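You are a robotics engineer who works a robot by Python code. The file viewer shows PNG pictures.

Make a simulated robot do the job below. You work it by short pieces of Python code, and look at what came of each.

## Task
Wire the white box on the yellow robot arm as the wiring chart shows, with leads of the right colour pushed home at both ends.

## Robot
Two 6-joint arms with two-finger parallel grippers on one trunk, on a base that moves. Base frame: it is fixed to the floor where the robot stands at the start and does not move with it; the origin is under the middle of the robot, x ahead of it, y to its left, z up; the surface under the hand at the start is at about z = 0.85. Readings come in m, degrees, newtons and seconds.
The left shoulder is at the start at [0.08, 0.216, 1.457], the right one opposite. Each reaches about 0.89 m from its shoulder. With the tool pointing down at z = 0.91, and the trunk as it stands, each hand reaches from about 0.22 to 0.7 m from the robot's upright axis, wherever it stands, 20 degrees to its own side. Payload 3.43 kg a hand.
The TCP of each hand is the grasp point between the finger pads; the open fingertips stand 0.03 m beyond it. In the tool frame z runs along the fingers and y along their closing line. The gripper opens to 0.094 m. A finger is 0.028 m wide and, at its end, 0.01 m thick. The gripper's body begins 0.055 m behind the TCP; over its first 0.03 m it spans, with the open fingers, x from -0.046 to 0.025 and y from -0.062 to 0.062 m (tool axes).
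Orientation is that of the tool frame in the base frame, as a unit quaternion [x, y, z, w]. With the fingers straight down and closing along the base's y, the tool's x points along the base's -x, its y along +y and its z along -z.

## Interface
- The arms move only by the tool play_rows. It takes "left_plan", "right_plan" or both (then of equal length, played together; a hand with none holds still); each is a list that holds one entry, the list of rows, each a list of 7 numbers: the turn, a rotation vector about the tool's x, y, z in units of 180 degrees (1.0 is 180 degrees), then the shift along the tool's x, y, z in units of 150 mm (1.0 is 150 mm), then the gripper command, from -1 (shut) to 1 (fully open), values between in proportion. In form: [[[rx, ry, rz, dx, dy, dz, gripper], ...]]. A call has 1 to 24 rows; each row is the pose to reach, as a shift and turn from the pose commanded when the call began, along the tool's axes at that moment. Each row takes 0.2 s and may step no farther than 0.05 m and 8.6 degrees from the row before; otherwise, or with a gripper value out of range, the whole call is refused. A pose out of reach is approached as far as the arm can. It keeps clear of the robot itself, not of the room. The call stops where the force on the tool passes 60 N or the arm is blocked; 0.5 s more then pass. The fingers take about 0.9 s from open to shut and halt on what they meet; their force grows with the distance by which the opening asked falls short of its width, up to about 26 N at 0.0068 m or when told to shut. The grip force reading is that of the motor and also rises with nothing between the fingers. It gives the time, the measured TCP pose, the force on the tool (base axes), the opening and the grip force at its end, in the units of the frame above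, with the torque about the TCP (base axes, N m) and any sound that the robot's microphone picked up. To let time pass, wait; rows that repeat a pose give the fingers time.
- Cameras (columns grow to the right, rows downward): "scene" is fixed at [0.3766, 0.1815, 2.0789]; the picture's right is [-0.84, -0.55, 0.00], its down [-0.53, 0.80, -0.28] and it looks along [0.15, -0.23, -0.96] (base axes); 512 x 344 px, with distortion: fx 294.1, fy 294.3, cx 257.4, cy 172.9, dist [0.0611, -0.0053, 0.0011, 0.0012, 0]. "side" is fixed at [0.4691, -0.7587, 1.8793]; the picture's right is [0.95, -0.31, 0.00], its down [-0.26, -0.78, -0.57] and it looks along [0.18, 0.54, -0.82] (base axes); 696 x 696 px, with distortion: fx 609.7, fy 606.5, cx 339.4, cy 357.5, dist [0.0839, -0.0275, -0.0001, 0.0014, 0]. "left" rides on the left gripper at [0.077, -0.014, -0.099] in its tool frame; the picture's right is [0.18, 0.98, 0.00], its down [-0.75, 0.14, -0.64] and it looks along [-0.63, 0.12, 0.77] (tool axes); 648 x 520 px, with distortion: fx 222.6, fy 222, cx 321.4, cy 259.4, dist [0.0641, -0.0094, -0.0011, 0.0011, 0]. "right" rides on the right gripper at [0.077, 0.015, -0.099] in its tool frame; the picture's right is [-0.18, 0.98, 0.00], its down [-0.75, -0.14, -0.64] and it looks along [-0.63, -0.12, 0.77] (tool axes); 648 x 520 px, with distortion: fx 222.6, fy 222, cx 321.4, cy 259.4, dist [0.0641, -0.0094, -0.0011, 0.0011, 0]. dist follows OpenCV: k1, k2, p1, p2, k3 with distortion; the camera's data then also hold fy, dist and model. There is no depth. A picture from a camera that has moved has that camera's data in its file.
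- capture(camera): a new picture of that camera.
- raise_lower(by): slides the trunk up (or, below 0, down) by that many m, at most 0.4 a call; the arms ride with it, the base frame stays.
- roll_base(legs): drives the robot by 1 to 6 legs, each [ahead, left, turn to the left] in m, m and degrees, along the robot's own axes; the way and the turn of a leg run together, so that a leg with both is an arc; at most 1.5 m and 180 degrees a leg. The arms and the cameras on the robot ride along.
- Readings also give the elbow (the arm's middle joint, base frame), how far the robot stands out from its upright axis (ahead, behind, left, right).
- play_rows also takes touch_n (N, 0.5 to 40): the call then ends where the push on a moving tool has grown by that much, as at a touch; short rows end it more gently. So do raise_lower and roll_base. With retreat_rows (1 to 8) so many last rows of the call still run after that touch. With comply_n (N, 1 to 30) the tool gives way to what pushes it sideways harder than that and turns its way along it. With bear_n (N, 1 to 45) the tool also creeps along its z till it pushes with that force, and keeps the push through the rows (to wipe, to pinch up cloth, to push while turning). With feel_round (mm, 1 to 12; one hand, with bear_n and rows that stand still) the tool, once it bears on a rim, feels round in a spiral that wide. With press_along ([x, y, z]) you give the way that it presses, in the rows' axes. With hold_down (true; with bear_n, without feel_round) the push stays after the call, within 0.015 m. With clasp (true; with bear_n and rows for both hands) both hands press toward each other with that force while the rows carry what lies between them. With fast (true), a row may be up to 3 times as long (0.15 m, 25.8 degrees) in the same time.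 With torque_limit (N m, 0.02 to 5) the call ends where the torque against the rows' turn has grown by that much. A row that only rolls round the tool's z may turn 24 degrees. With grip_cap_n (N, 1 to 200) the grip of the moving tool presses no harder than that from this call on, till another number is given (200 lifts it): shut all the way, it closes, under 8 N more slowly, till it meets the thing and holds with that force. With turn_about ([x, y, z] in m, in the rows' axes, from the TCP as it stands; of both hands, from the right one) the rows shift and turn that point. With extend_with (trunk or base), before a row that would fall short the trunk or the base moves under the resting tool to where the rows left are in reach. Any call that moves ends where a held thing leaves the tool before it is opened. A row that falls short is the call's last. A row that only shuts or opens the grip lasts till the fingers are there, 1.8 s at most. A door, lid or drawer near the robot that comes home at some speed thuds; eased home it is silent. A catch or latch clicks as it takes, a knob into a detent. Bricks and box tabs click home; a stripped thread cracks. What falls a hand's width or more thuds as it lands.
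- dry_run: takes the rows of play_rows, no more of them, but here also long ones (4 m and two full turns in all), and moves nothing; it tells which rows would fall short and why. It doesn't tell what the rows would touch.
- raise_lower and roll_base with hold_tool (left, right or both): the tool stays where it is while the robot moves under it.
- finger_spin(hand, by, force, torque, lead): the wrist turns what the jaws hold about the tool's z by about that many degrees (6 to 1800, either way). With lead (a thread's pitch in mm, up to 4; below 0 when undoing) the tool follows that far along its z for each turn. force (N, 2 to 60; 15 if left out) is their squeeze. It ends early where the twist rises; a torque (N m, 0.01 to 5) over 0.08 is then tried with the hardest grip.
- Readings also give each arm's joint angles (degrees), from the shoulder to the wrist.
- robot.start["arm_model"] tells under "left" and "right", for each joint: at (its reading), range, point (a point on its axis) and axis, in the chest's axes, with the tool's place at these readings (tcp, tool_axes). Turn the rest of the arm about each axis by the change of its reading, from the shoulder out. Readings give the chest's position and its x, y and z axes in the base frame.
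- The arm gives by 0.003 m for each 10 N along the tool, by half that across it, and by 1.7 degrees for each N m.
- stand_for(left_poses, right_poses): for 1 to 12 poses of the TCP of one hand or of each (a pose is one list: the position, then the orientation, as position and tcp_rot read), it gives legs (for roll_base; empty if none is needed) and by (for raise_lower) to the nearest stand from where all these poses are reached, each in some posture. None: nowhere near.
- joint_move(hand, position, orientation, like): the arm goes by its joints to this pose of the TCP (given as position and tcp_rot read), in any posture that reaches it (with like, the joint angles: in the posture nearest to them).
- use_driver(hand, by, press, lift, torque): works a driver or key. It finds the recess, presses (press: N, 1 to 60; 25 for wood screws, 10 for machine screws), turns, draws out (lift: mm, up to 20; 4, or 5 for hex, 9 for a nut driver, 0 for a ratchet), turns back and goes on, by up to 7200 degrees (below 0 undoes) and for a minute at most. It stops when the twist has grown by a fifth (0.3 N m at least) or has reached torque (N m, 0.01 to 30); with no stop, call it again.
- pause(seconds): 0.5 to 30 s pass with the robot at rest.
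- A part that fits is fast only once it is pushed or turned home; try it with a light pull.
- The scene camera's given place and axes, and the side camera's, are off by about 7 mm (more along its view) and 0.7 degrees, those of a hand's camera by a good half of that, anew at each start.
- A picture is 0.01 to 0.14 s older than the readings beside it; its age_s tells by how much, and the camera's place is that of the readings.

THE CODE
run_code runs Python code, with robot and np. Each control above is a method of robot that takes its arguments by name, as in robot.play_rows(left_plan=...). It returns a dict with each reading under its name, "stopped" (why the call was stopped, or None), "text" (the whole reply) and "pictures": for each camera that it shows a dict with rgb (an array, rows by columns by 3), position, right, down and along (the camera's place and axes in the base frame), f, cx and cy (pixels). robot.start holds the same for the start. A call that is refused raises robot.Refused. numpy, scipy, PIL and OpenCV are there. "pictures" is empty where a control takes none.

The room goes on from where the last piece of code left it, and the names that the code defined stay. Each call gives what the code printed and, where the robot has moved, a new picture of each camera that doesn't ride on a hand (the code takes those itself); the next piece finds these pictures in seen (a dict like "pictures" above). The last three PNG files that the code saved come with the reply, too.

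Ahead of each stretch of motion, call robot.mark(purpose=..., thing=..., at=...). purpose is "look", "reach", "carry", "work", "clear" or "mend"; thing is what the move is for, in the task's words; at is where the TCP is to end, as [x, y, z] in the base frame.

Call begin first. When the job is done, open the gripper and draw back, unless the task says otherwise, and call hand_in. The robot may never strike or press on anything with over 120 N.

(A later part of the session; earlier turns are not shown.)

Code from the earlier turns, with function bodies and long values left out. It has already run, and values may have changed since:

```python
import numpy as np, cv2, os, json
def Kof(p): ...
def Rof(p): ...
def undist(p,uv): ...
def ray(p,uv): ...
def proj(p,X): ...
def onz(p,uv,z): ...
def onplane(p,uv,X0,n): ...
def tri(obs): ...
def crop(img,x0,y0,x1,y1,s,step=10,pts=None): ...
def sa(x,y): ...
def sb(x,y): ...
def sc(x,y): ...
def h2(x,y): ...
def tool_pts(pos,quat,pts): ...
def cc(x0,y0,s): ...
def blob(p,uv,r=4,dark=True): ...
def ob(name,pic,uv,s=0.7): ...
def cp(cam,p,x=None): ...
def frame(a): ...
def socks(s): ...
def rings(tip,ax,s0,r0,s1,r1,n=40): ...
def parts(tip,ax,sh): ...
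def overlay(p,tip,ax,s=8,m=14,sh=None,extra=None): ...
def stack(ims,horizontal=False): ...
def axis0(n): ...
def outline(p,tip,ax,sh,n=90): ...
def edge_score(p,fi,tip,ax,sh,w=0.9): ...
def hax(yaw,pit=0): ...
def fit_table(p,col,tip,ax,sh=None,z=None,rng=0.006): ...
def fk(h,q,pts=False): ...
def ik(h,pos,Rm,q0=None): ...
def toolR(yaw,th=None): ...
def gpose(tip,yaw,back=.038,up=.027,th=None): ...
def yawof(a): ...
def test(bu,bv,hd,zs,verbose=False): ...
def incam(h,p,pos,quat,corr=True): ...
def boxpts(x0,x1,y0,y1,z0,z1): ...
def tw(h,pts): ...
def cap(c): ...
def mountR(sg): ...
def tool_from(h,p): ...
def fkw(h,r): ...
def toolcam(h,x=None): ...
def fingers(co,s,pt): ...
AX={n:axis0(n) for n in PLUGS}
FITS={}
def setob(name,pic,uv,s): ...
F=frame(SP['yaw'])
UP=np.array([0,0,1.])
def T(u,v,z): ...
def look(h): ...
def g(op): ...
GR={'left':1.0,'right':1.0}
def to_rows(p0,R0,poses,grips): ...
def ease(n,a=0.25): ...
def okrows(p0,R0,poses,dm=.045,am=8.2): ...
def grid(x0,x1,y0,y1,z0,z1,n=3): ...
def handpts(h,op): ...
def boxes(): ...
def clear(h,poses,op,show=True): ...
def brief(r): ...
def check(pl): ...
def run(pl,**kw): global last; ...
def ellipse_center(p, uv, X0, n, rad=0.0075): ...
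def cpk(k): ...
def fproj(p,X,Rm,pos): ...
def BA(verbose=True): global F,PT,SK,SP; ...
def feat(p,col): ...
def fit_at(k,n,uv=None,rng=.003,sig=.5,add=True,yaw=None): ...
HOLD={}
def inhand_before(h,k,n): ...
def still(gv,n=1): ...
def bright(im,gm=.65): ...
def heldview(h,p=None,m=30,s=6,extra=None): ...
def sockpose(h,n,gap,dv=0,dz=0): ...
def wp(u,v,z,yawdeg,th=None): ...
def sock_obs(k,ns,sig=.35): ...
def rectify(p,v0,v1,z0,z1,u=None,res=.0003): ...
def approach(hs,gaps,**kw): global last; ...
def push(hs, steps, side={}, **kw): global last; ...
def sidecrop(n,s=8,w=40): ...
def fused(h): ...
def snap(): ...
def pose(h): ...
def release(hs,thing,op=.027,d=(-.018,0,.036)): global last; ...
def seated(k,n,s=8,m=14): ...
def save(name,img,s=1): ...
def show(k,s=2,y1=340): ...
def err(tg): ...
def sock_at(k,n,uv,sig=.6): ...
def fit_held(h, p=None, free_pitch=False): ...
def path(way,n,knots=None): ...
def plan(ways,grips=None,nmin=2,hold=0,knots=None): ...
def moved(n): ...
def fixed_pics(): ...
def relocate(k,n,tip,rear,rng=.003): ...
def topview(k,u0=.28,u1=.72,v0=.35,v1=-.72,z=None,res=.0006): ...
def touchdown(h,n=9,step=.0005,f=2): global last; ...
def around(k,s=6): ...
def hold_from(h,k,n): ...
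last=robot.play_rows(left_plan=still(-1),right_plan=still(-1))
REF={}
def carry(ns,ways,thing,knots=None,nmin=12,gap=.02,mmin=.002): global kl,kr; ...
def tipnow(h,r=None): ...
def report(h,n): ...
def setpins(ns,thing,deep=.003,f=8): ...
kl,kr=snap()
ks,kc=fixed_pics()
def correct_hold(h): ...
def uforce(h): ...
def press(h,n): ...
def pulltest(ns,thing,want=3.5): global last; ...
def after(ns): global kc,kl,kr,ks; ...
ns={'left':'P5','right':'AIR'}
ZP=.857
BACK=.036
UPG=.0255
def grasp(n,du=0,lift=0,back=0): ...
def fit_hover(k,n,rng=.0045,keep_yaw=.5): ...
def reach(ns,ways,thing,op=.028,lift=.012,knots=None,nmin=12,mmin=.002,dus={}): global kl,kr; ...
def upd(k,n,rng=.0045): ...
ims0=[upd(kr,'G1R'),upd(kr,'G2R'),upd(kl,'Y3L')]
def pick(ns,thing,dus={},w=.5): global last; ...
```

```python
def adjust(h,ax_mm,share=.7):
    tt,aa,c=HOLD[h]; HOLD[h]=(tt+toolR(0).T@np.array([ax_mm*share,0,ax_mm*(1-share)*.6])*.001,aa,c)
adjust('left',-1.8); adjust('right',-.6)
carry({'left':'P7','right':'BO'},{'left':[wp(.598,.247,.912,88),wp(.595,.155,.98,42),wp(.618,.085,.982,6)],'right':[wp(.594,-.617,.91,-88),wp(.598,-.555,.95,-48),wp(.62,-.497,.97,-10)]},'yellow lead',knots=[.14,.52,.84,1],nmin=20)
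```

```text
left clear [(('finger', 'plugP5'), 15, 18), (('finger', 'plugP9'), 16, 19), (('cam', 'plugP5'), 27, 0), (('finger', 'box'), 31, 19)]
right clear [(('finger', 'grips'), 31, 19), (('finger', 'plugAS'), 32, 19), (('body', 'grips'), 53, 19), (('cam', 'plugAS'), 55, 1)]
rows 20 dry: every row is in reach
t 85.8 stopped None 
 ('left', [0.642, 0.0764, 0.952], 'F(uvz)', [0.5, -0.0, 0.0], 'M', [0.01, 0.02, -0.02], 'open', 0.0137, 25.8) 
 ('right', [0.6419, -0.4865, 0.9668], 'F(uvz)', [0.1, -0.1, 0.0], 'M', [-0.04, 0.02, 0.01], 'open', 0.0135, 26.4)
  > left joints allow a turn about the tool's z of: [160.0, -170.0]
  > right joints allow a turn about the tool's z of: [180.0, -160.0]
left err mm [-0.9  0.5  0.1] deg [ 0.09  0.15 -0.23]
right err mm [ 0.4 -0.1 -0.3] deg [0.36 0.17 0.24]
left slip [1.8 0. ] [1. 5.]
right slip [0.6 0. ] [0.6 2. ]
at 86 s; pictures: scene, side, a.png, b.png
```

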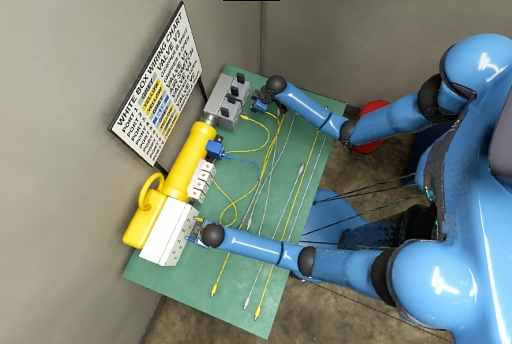

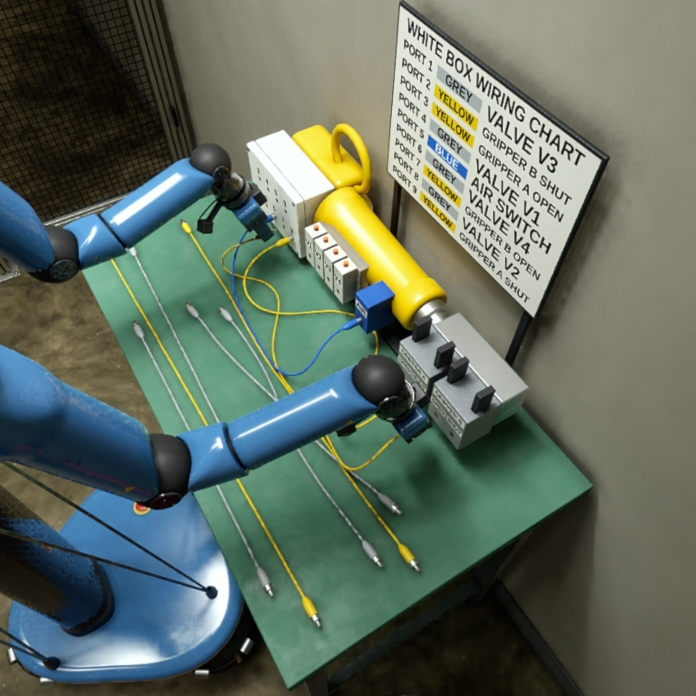

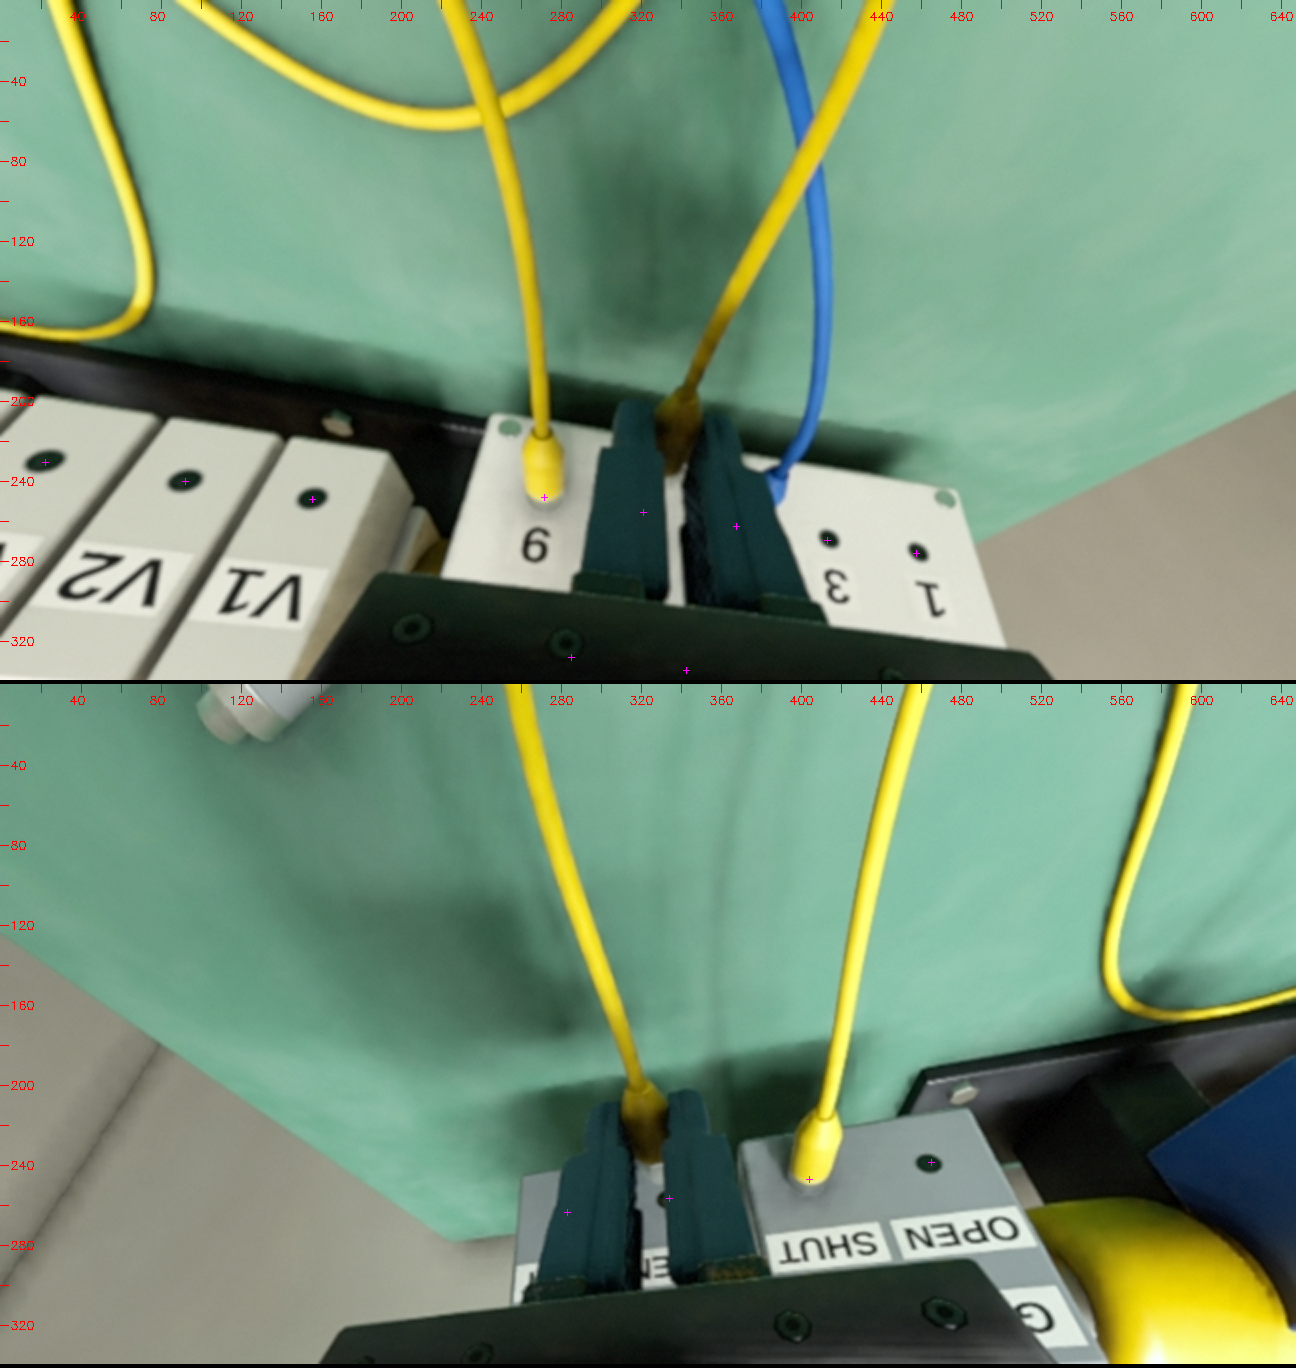

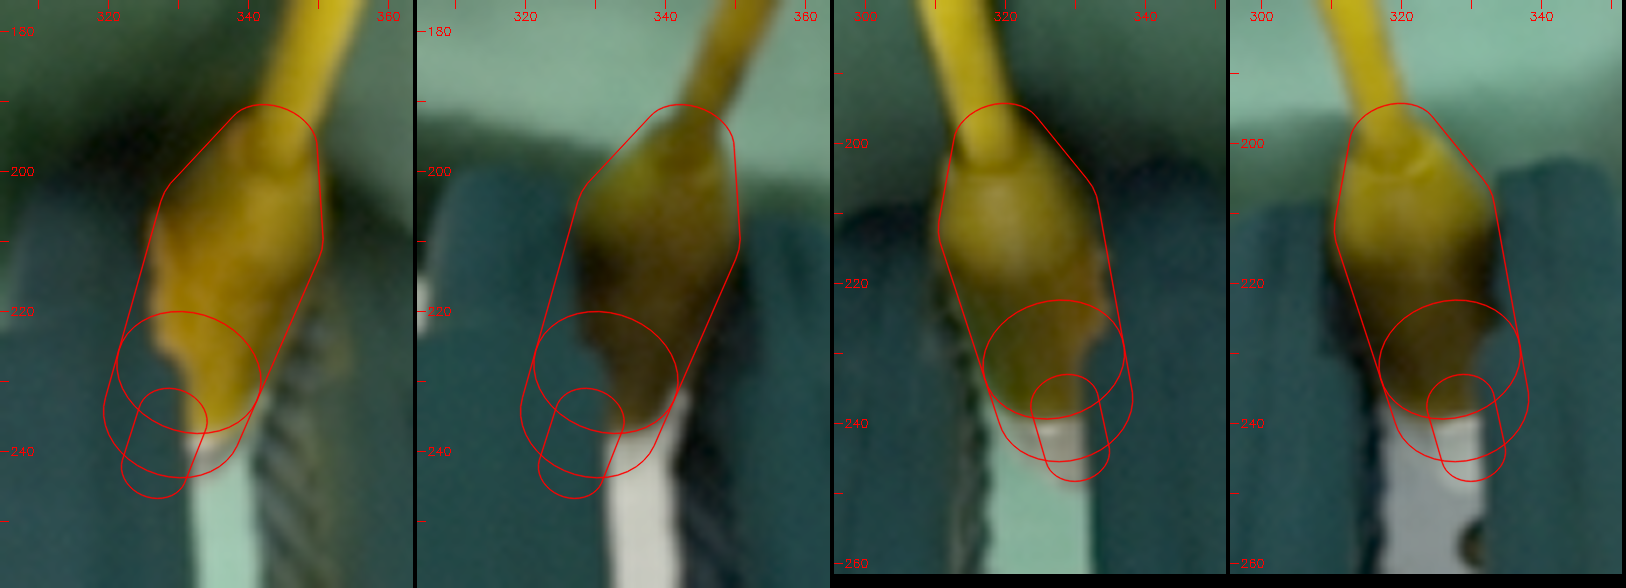

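```python
def depth(h,n): return tipnow(h)[0]-F[0]@SK[n]
def insert(ns,thing,vis):
    k={'left':kl,'right':kr}
    for h in ns:
        if vis.get(h): sock_obs(k[h],vis[h])
    BA(False); setpins(ns,thing,deep=.004,f=8)
    if last['stopped'] is not None or any(depth(h,n)<.0005 for h,n in ns.items()): print('NOT BOTH IN'); return False
    return all([press(h,n) for h,n in ns.items()])
ns={'left':'P7','right':'BO'}
ok=insert(ns,'yellow lead into port 7 and gripper B OPEN',{'left':['V3','V2','V1','P3','P1'],'right':['AO']}); print(ok)
```

```text
L18 V3 dv,dz [-0.3 -0.4] r 4.4
L18 V2 dv,dz [-0.2 -0.4] r 4.3
L18 V1 dv,dz [-0.  -0.5] r 4.3
L18 P3 dv,dz [ 0.7 -0.7] r 4.2
L18 P1 dv,dz [ 0.9 -0.6] r 4.1
R18 AO dv,dz [-1.   0.2] r 4.1
left P7 tip-socket mm [-20.5   0.3   0.3]
right BO tip-socket mm [-20.    0.2  -0.3]
t 88.6 stopped None 
 ('left', [0.6644, 0.0761, 0.9519], 'F(uvz)', [-2.9, -0.4, -3.1], 'M', [0.02, 0.16, -0.03], 'open', 0.0137, 25.7) 
 ('right', [0.664, -0.4859, 0.9653], 'F(uvz)', [-4.6, 0.3, -0.2], 'M', [-0.02, 0.15, -0.01], 'open', 0.0135, 26.2)
  > left joints allow a turn about the tool's z of: [160.0, -170.0]
  > right joints allow a turn about the tool's z of: [180.0, -160.0]
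left P7 tip-socket mm [ 1.6 -0.2 -0. ]
right BO tip-socket mm [ 1.6  1.2 -0.6]
t 92.2 stopped stopped in row 15 (left hand): the force on the tool changed by as much as was asked; the commanded pose now lies on the row's line, as far along as the tool got 
 ('left', [0.673, 0.0767, 0.951], 'F(uvz)', [-5.7, -0.3, 0.8], 'M', [-0.06, 0.09, -0.04], 'open', 0.0137, 26.0) 
 ('right', [0.6645, -0.486, 0.9654], 'F(uvz)', [-3.4, 0.6, -1.0], 'M', [-0.01, 0.12, 0.01], 'open', 0.0135, 26.5)
  > left joints allow a turn about the tool's z of: [160.0, -170.0]
  > heard: snap
  > stopped in row 15 (left hand): the force on the tool changed by as much as was asked; the commanded pose now lies on the row's line, as far along as the tool got
left P7 tip-socket mm [ 9.3 -0.5 -0.6]
t 95.7 stopped stopped in row 15 (right hand): the force on the tool changed by as much as was asked; the commanded pose now lies on the row's line, as far along as the tool got 
 ('left', [0.673, 0.0768, 0.9509], 'F(uvz)', [-3.6, -1.5, 1.0], 'M', [-0.07, 0.04, -0.04], 'open', 0.0137, 26.1) 
 ('right', [0.6708, -0.4859, 0.9665], 'F(uvz)', [-7.9, 1.4, 2.2], 'M', [0.0, 0.11, 0.0], 'open', 0.0135, 25.5)
  > right joints allow a turn about the tool's z of: [180.0, -160.0]
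  > heard: snap
  > stopped in row 15 (right hand): the force on the tool changed by as much as was asked; the commanded pose now lies on the row's line, as far along as the tool got
right BO tip-socket mm [ 8.4  1.1 -0.6]
True
at 96 s; pictures: scene, side
```

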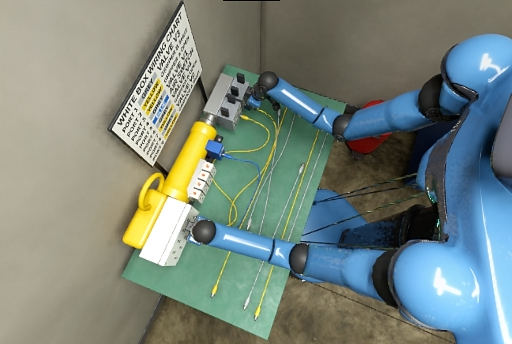

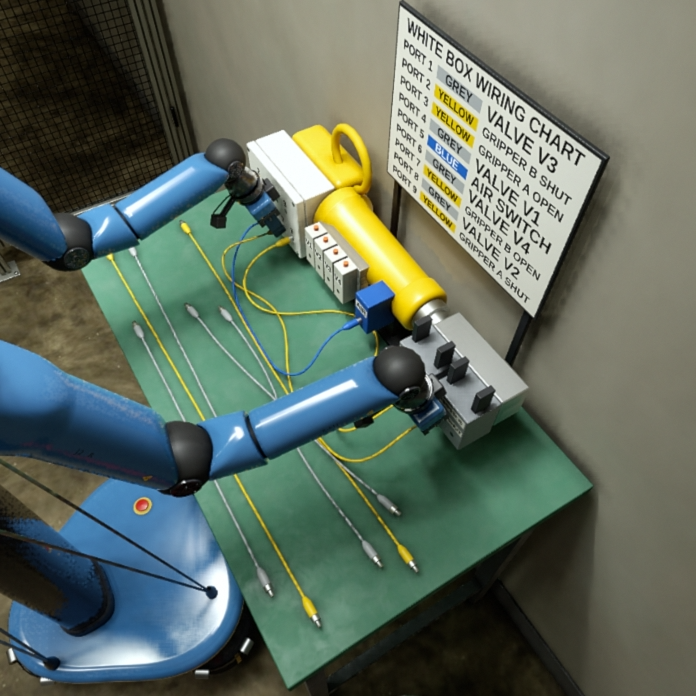

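```python
def finish(ns,thing,op=.025,d=(-.018,0,.036)):
    if pulltest(ns,thing,want=3):
        release(ns,thing,op,d); after(ns)
    else: print('PULL TEST DOUBTFUL')
finish(ns,'yellow lead')
```

```text
t 98.9 stopped None 
 ('left', [0.6728, 0.0767, 0.9507], 'F(uvz)', [3.0, 1.3, 2.8], 'M', [0.04, -0.13, -0.01], 'open', 0.0137, 25.9) 
 ('right', [0.6708, -0.4871, 0.9652], 'F(uvz)', [6.3, -0.5, -0.2], 'M', [0.02, -0.17, 0.03], 'open', 0.0135, 25.8)
  > left joints allow a turn about the tool's z of: [160.0, -170.0]
  > right joints allow a turn about the tool's z of: [180.0, -160.0]
left came back 1.0 mm at 3.0 N
right came back 0.8 mm at 6.3 N
t 101.8 stopped None 
 ('left', [0.6529, 0.0774, 0.9846], 'F(uvz)', [0.1, -0.5, 0.6], 'M', [-0.03, -0.02, 0.0], 'open', 0.0253, 0.0) 
 ('right', [0.6483, -0.4859, 1.0004], 'F(uvz)', [-0.2, 0.9, 0.3], 'M', [0.02, -0.01, -0.01], 'open', 0.0254, 0.0)
  > left joints allow a turn about the tool's z of: [160.0, -170.0]
  > right joints allow a turn about the tool's z of: [180.0, -160.0]
at 102 s; pictures: scene, side, a.png, b.png, c.png
```

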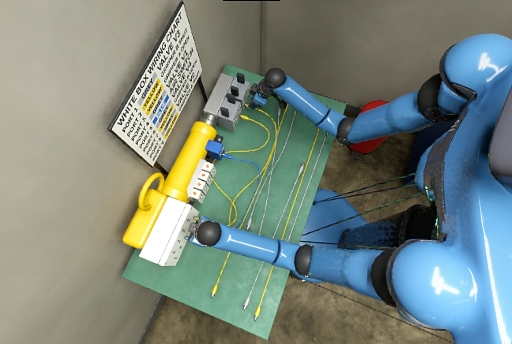

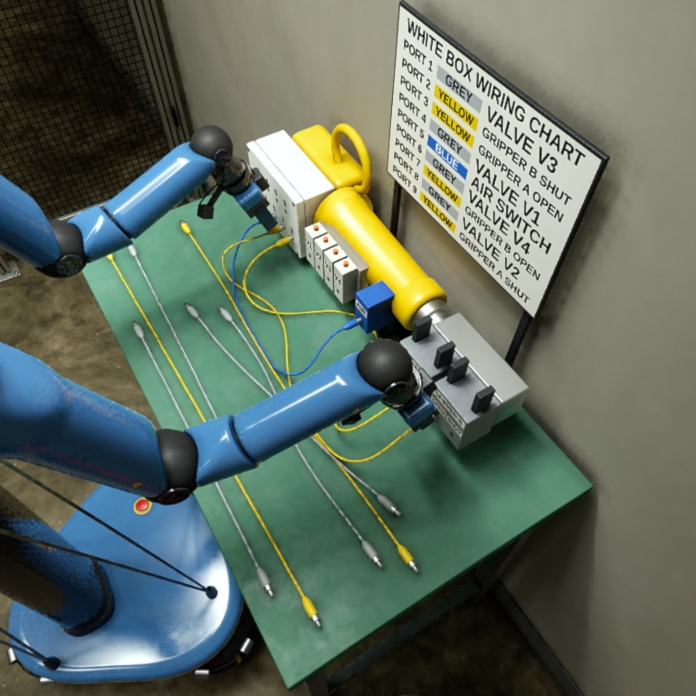

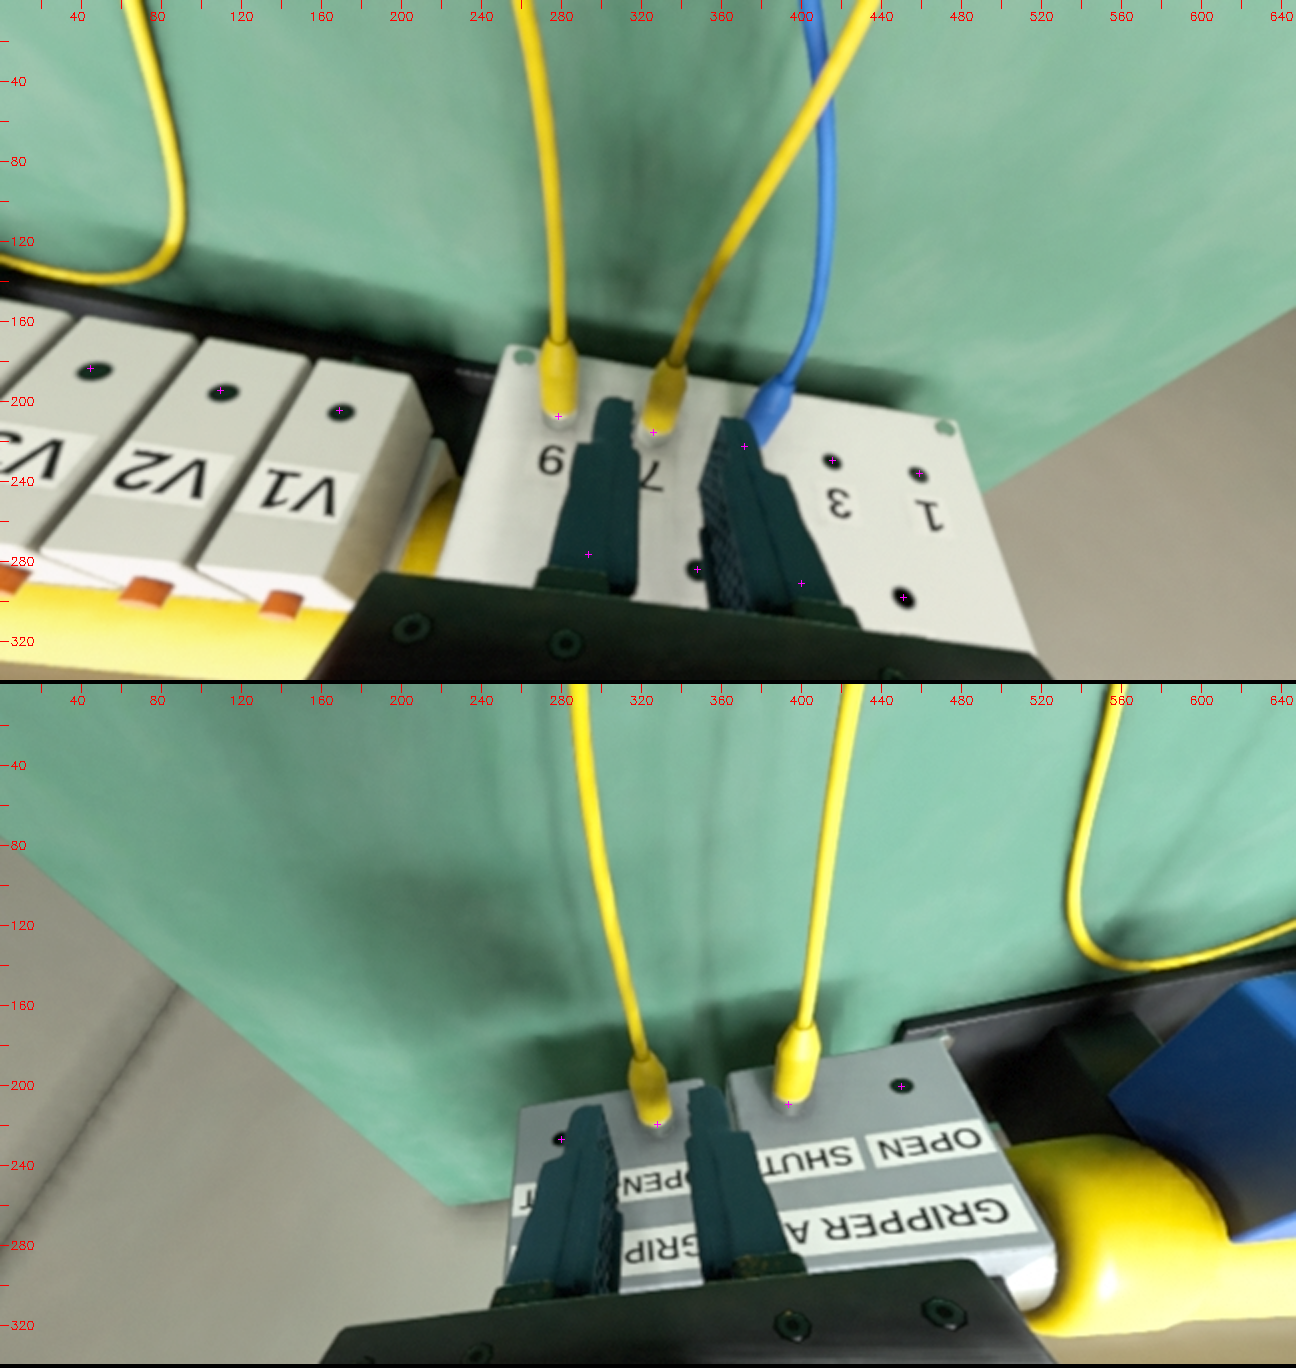

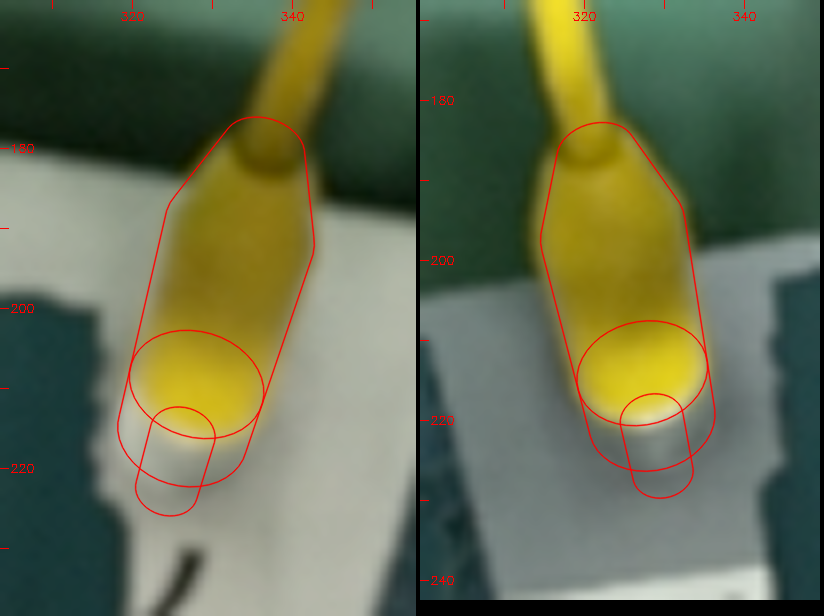

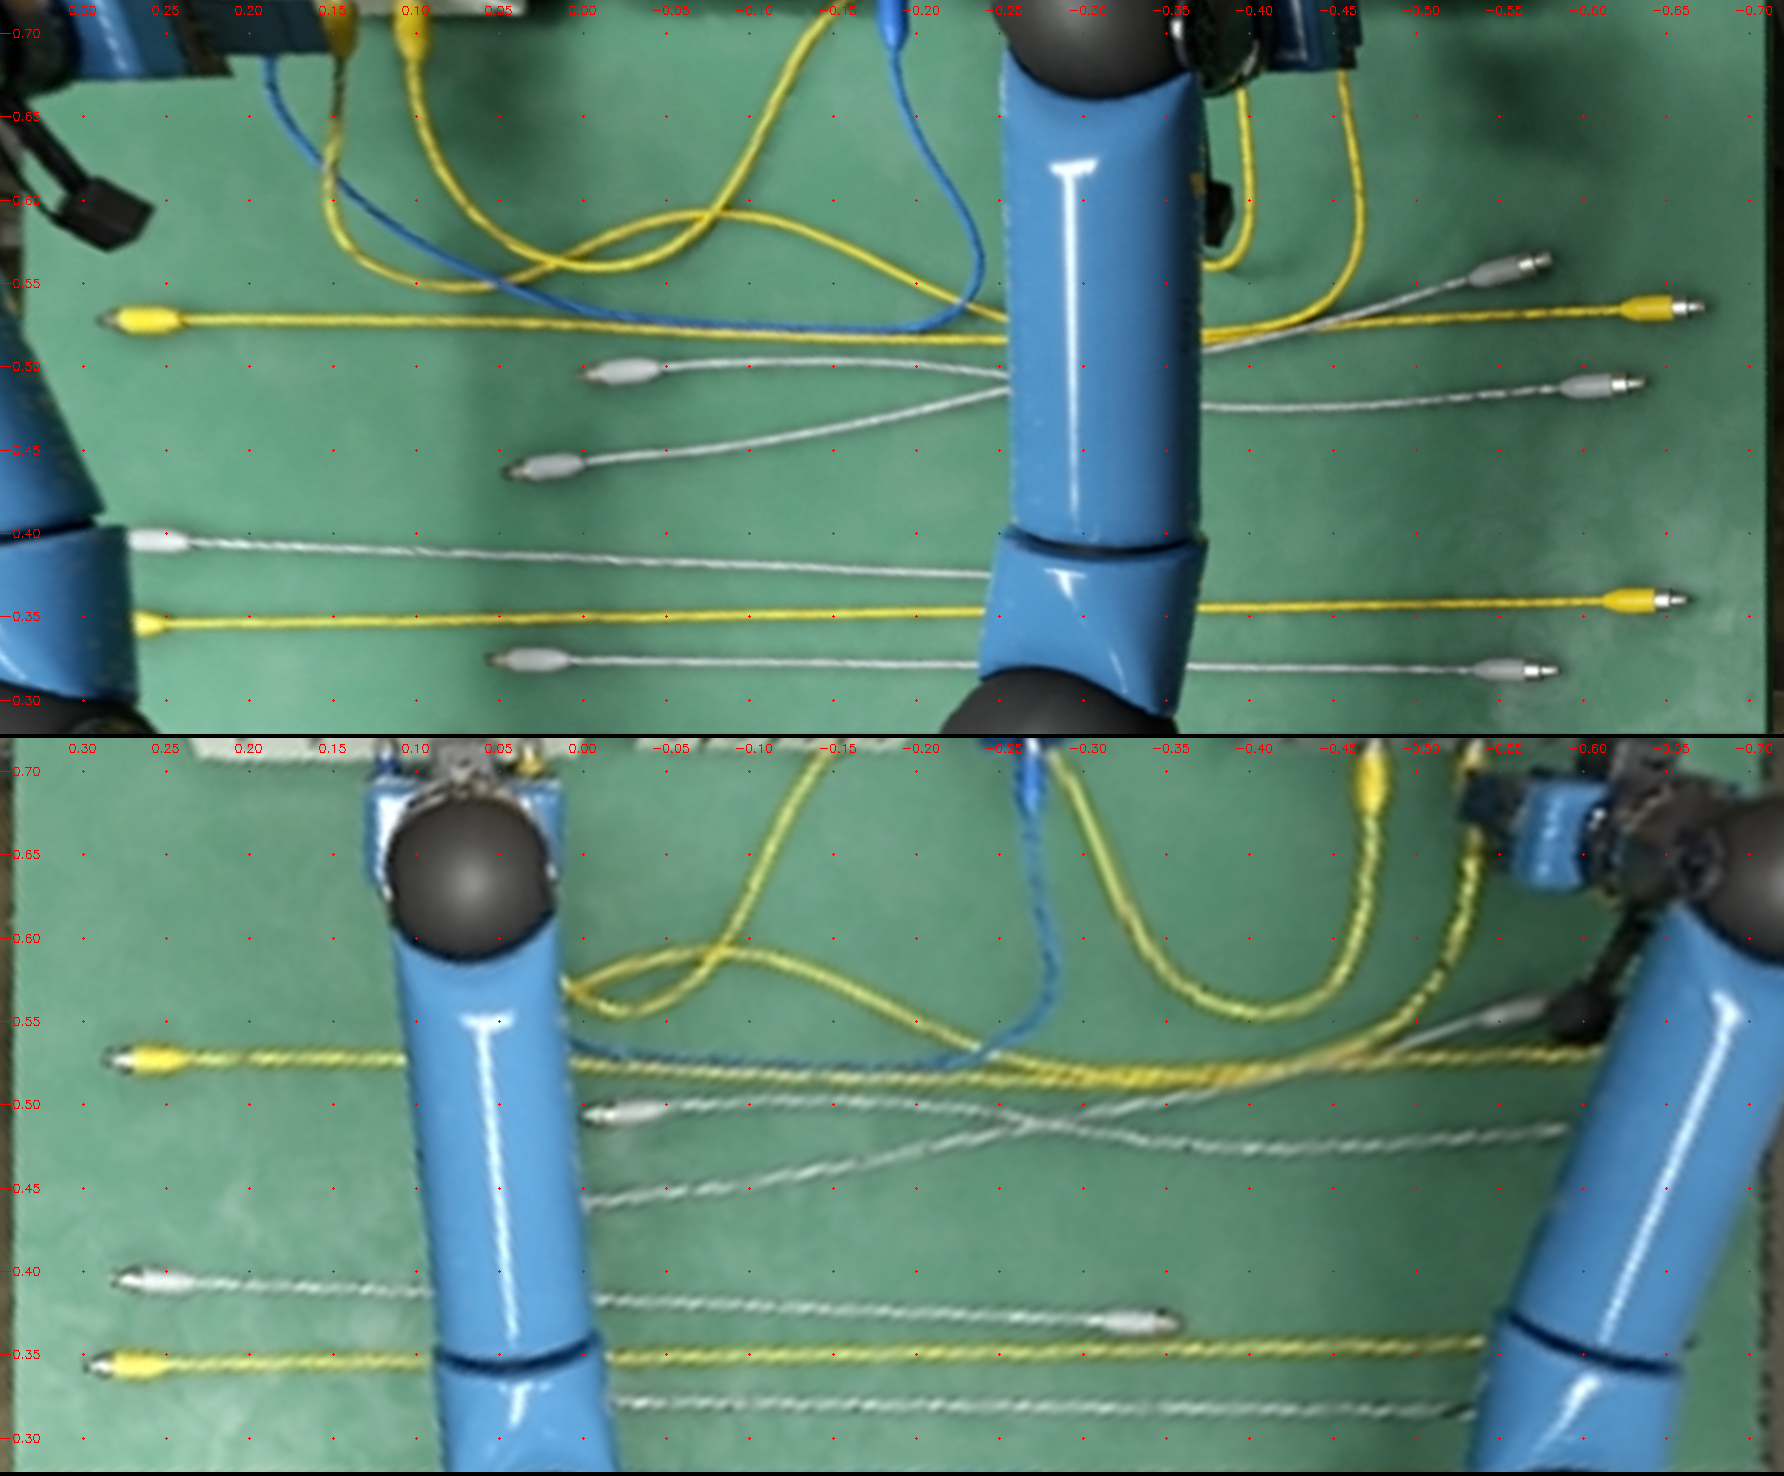

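```python
def by_top(n,tip,rear):
    moved(n); a=T(*tip,ZP); b=T(*rear,ZP); AX[n]=(a-b)/np.linalg.norm(a-b); PT['t'+n]=(a+b)/2+AX[n]*.0245
by_top('G1L',(.4365,.044),(.4425,-.005)); by_top('G2L',(.494,-.001),(.4985,-.05))
ims=[upd(ks,'G1L',.003),upd(ks,'G2L',.003)]; save('c.png',stack(ims,True))
print(F@PT['tG1L'],F@PT['tG2L'],F@PT['tG1R'])
reach({'left':'G1L','right':'G1R'},{'left':[wp(.54,.045,.99,50),grasp('G1L',0,.055,0)],'right':[wp(.595,-.53,1.0,-40),grasp('G1R',0,.06,-.003)]},'grey lead',op=.026,nmin=16)
```

```text
S20 G1L d [-0.9  3.7  0. ] yaw 98.2 was 97.0 0.48
S20 G2L d [-0.3  3.4  0. ] yaw 96.6 was 95.2 0.49
[0.4357 0.0475 0.857 ] [0.4937 0.0023 0.857 ] [ 0.5652 -0.5799  0.857 ]
left clear [(('finger', 'plugP7'), 24, 0), (('finger', 'plugP9'), 25, 0), (('finger', 'box'), 25, 0), (('finger', 'plugP5'), 27, 0)]
right clear [(('finger', 'plugBO'), 24, 0), (('finger', 'grips'), 27, 0), (('finger', 'plugAS'), 37, 0), (('finger', 'jaws'), 47, 0)]
rows 16 dry: every row is in reach
t 105.5 stopped None 
 ('left', [0.4397, 0.0115, 0.8944], 'F(uvz)', [0.4, 0.3, -0.6], 'M', [0.01, 0.0, -0.04], 'open', 0.0253, 0.1) 
 ('right', [0.557, -0.5447, 0.8943], 'F(uvz)', [-0.0, -1.1, 0.0], 'M', [-0.03, -0.01, -0.01], 'open', 0.0254, 0.1)
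  > left joints allow a turn about the tool's z of: [280.0, -60.0]
  > right joints allow a turn about the tool's z of: [100.0, -240.0]
left err mm [-0.7 -0.4 -0.4] deg [0.02 0.03 0.01]
right err mm [-0.2  0.3 -0.4] deg [-0.11 -0.01  0.14]
L21 G1L d [-1.6 -1.8  0. ] yaw 99.3 was 98.2 0.23
R21 G1R d [ 0.2 -2.6  0. ] yaw -71.8 was -77.1 0.16
at 105 s; pictures: scene, side, c.png, a.png, b.png
```

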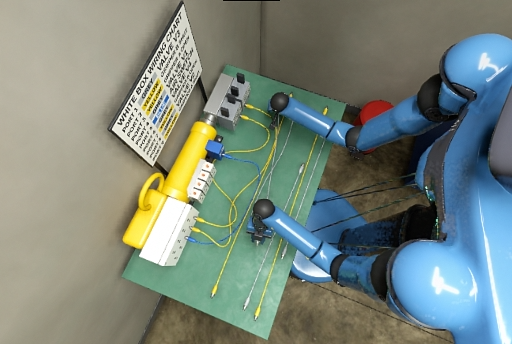

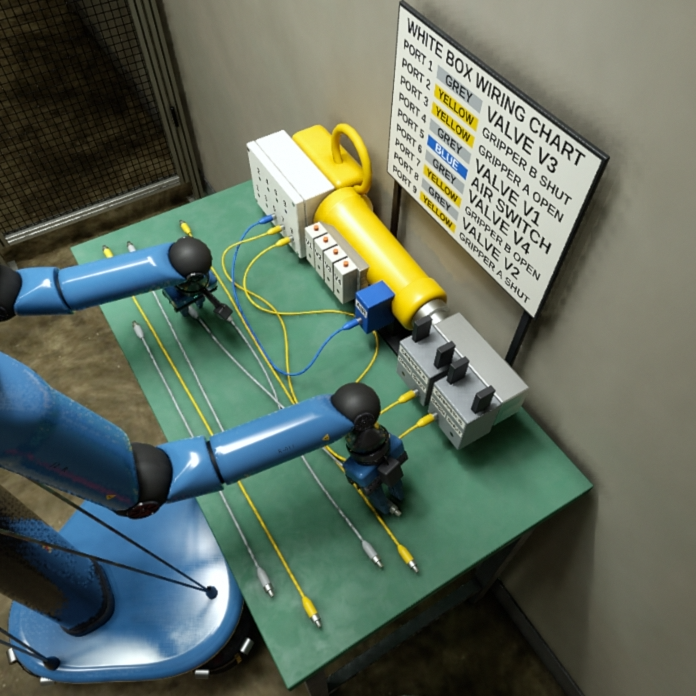

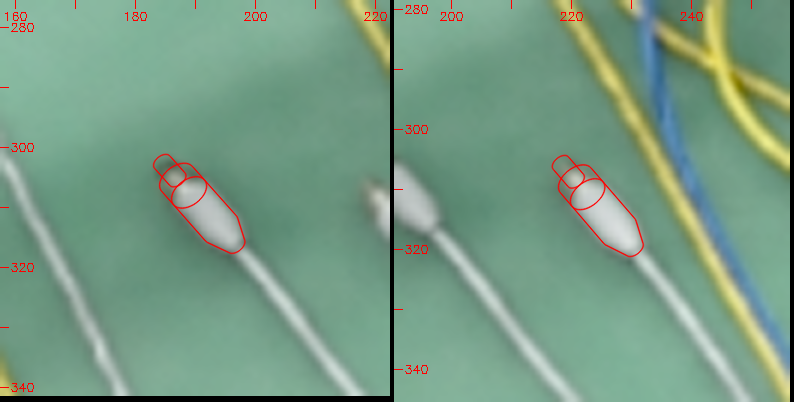

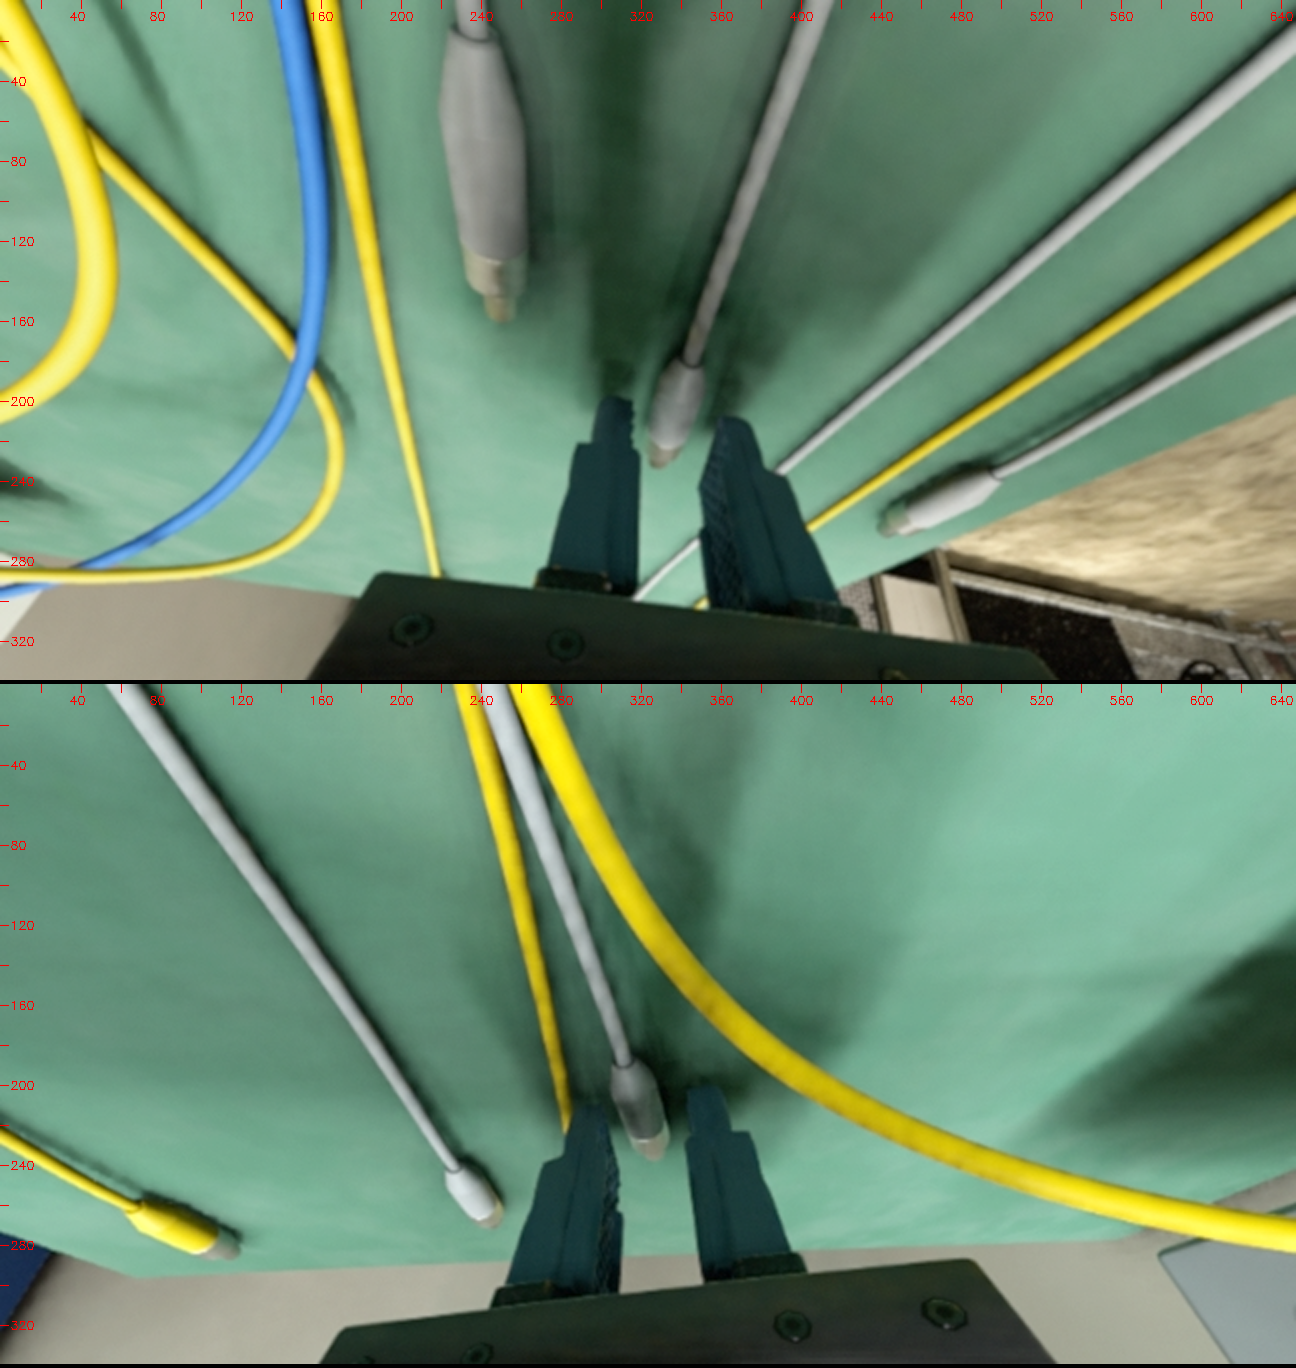

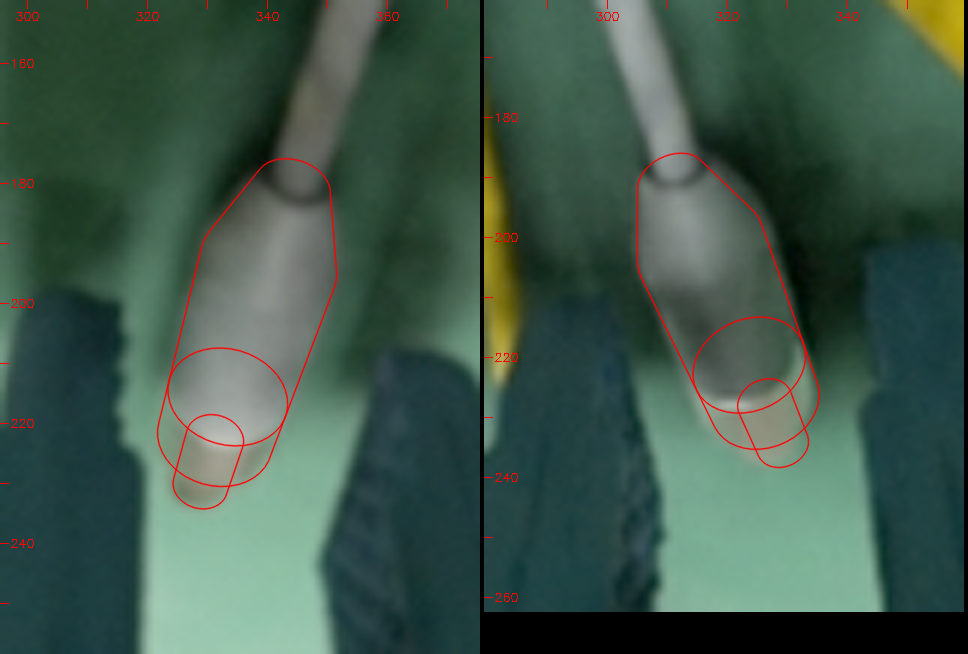

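```python
p=cpk(kr); print('Y3',[(F@onz(p,uv,.8525)).round(4) for uv in[(279,190),(282,210),(283,222)]])
q=[F@onz(p,uv,ZP) for uv in[(311,187),(303,163)]]; print('cable yaw',np.degrees(np.arctan2(*(q[0]-q[1])[1::-1])))
t,a,s=FITS[kr,'G1R']; FITS[kr,'G1R']=(t-a*.0018,a,s)
im=upd(kl,'G2L')
tg=grasp('G1R'); print((F@(FITS[kr,'G1R'][0]-a*.038)).round(4))
save('a.png',stack([pick({'left':'G1L','right':'G1R'},'grey lead',dus={'right':.0015}),im],True))
```

```text
Y3 [array([ 0.5307, -0.5397,  0.8525]), array([ 0.5307, -0.5579,  0.8525]), array([ 0.5301, -0.5712,  0.8525])]
cable yaw -74.86623788509773
L21 G2L d [-0.1 -2.1  0. ] yaw 95.6 was 96.6 0.21
[ 0.5529 -0.5446  0.857 ]
left clear [(('body', 'plugP9'), 171, 3), (('body', 'plugP7'), 179, 3), (('finger', 'plugP9'), 189, 0), (('body', 'plugP5'), 194, 3)]
right clear [(('body', 'plugBO'), 65, 0), (('finger', 'plugBO'), 83, 0), (('body', 'plugAS'), 84, 0), (('body', 'grips'), 96, 0)]
t 107.2 stopped None 
 ('left', [0.4407, 0.011, 0.8837], 'F(uvz)', [-0.0, 0.3, 0.6], 'M', [0.0, 0.0, -0.03], 'open', 0.0134, 26.5) 
 ('right', [0.5553, -0.546, 0.8819], 'F(uvz)', [-1.2, -1.0, 0.4], 'M', [0.0, -0.02, 0.01], 'open', 0.0136, 25.7)
  > left joints allow a turn about the tool's z of: [280.0, -60.0]
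  > right joints allow a turn about the tool's z of: [100.0, -230.0]
left z 0.8836 ahead by pose 35.7 below 26.1 picture axial 4.0 0.11 free [ 2.2 -6. ]
right z 0.8821 ahead by pose 36.3 below 25.5 picture axial -2.6 0.08 free [ 0.4 -6. ]
at 108 s; pictures: scene, side, a.png
```

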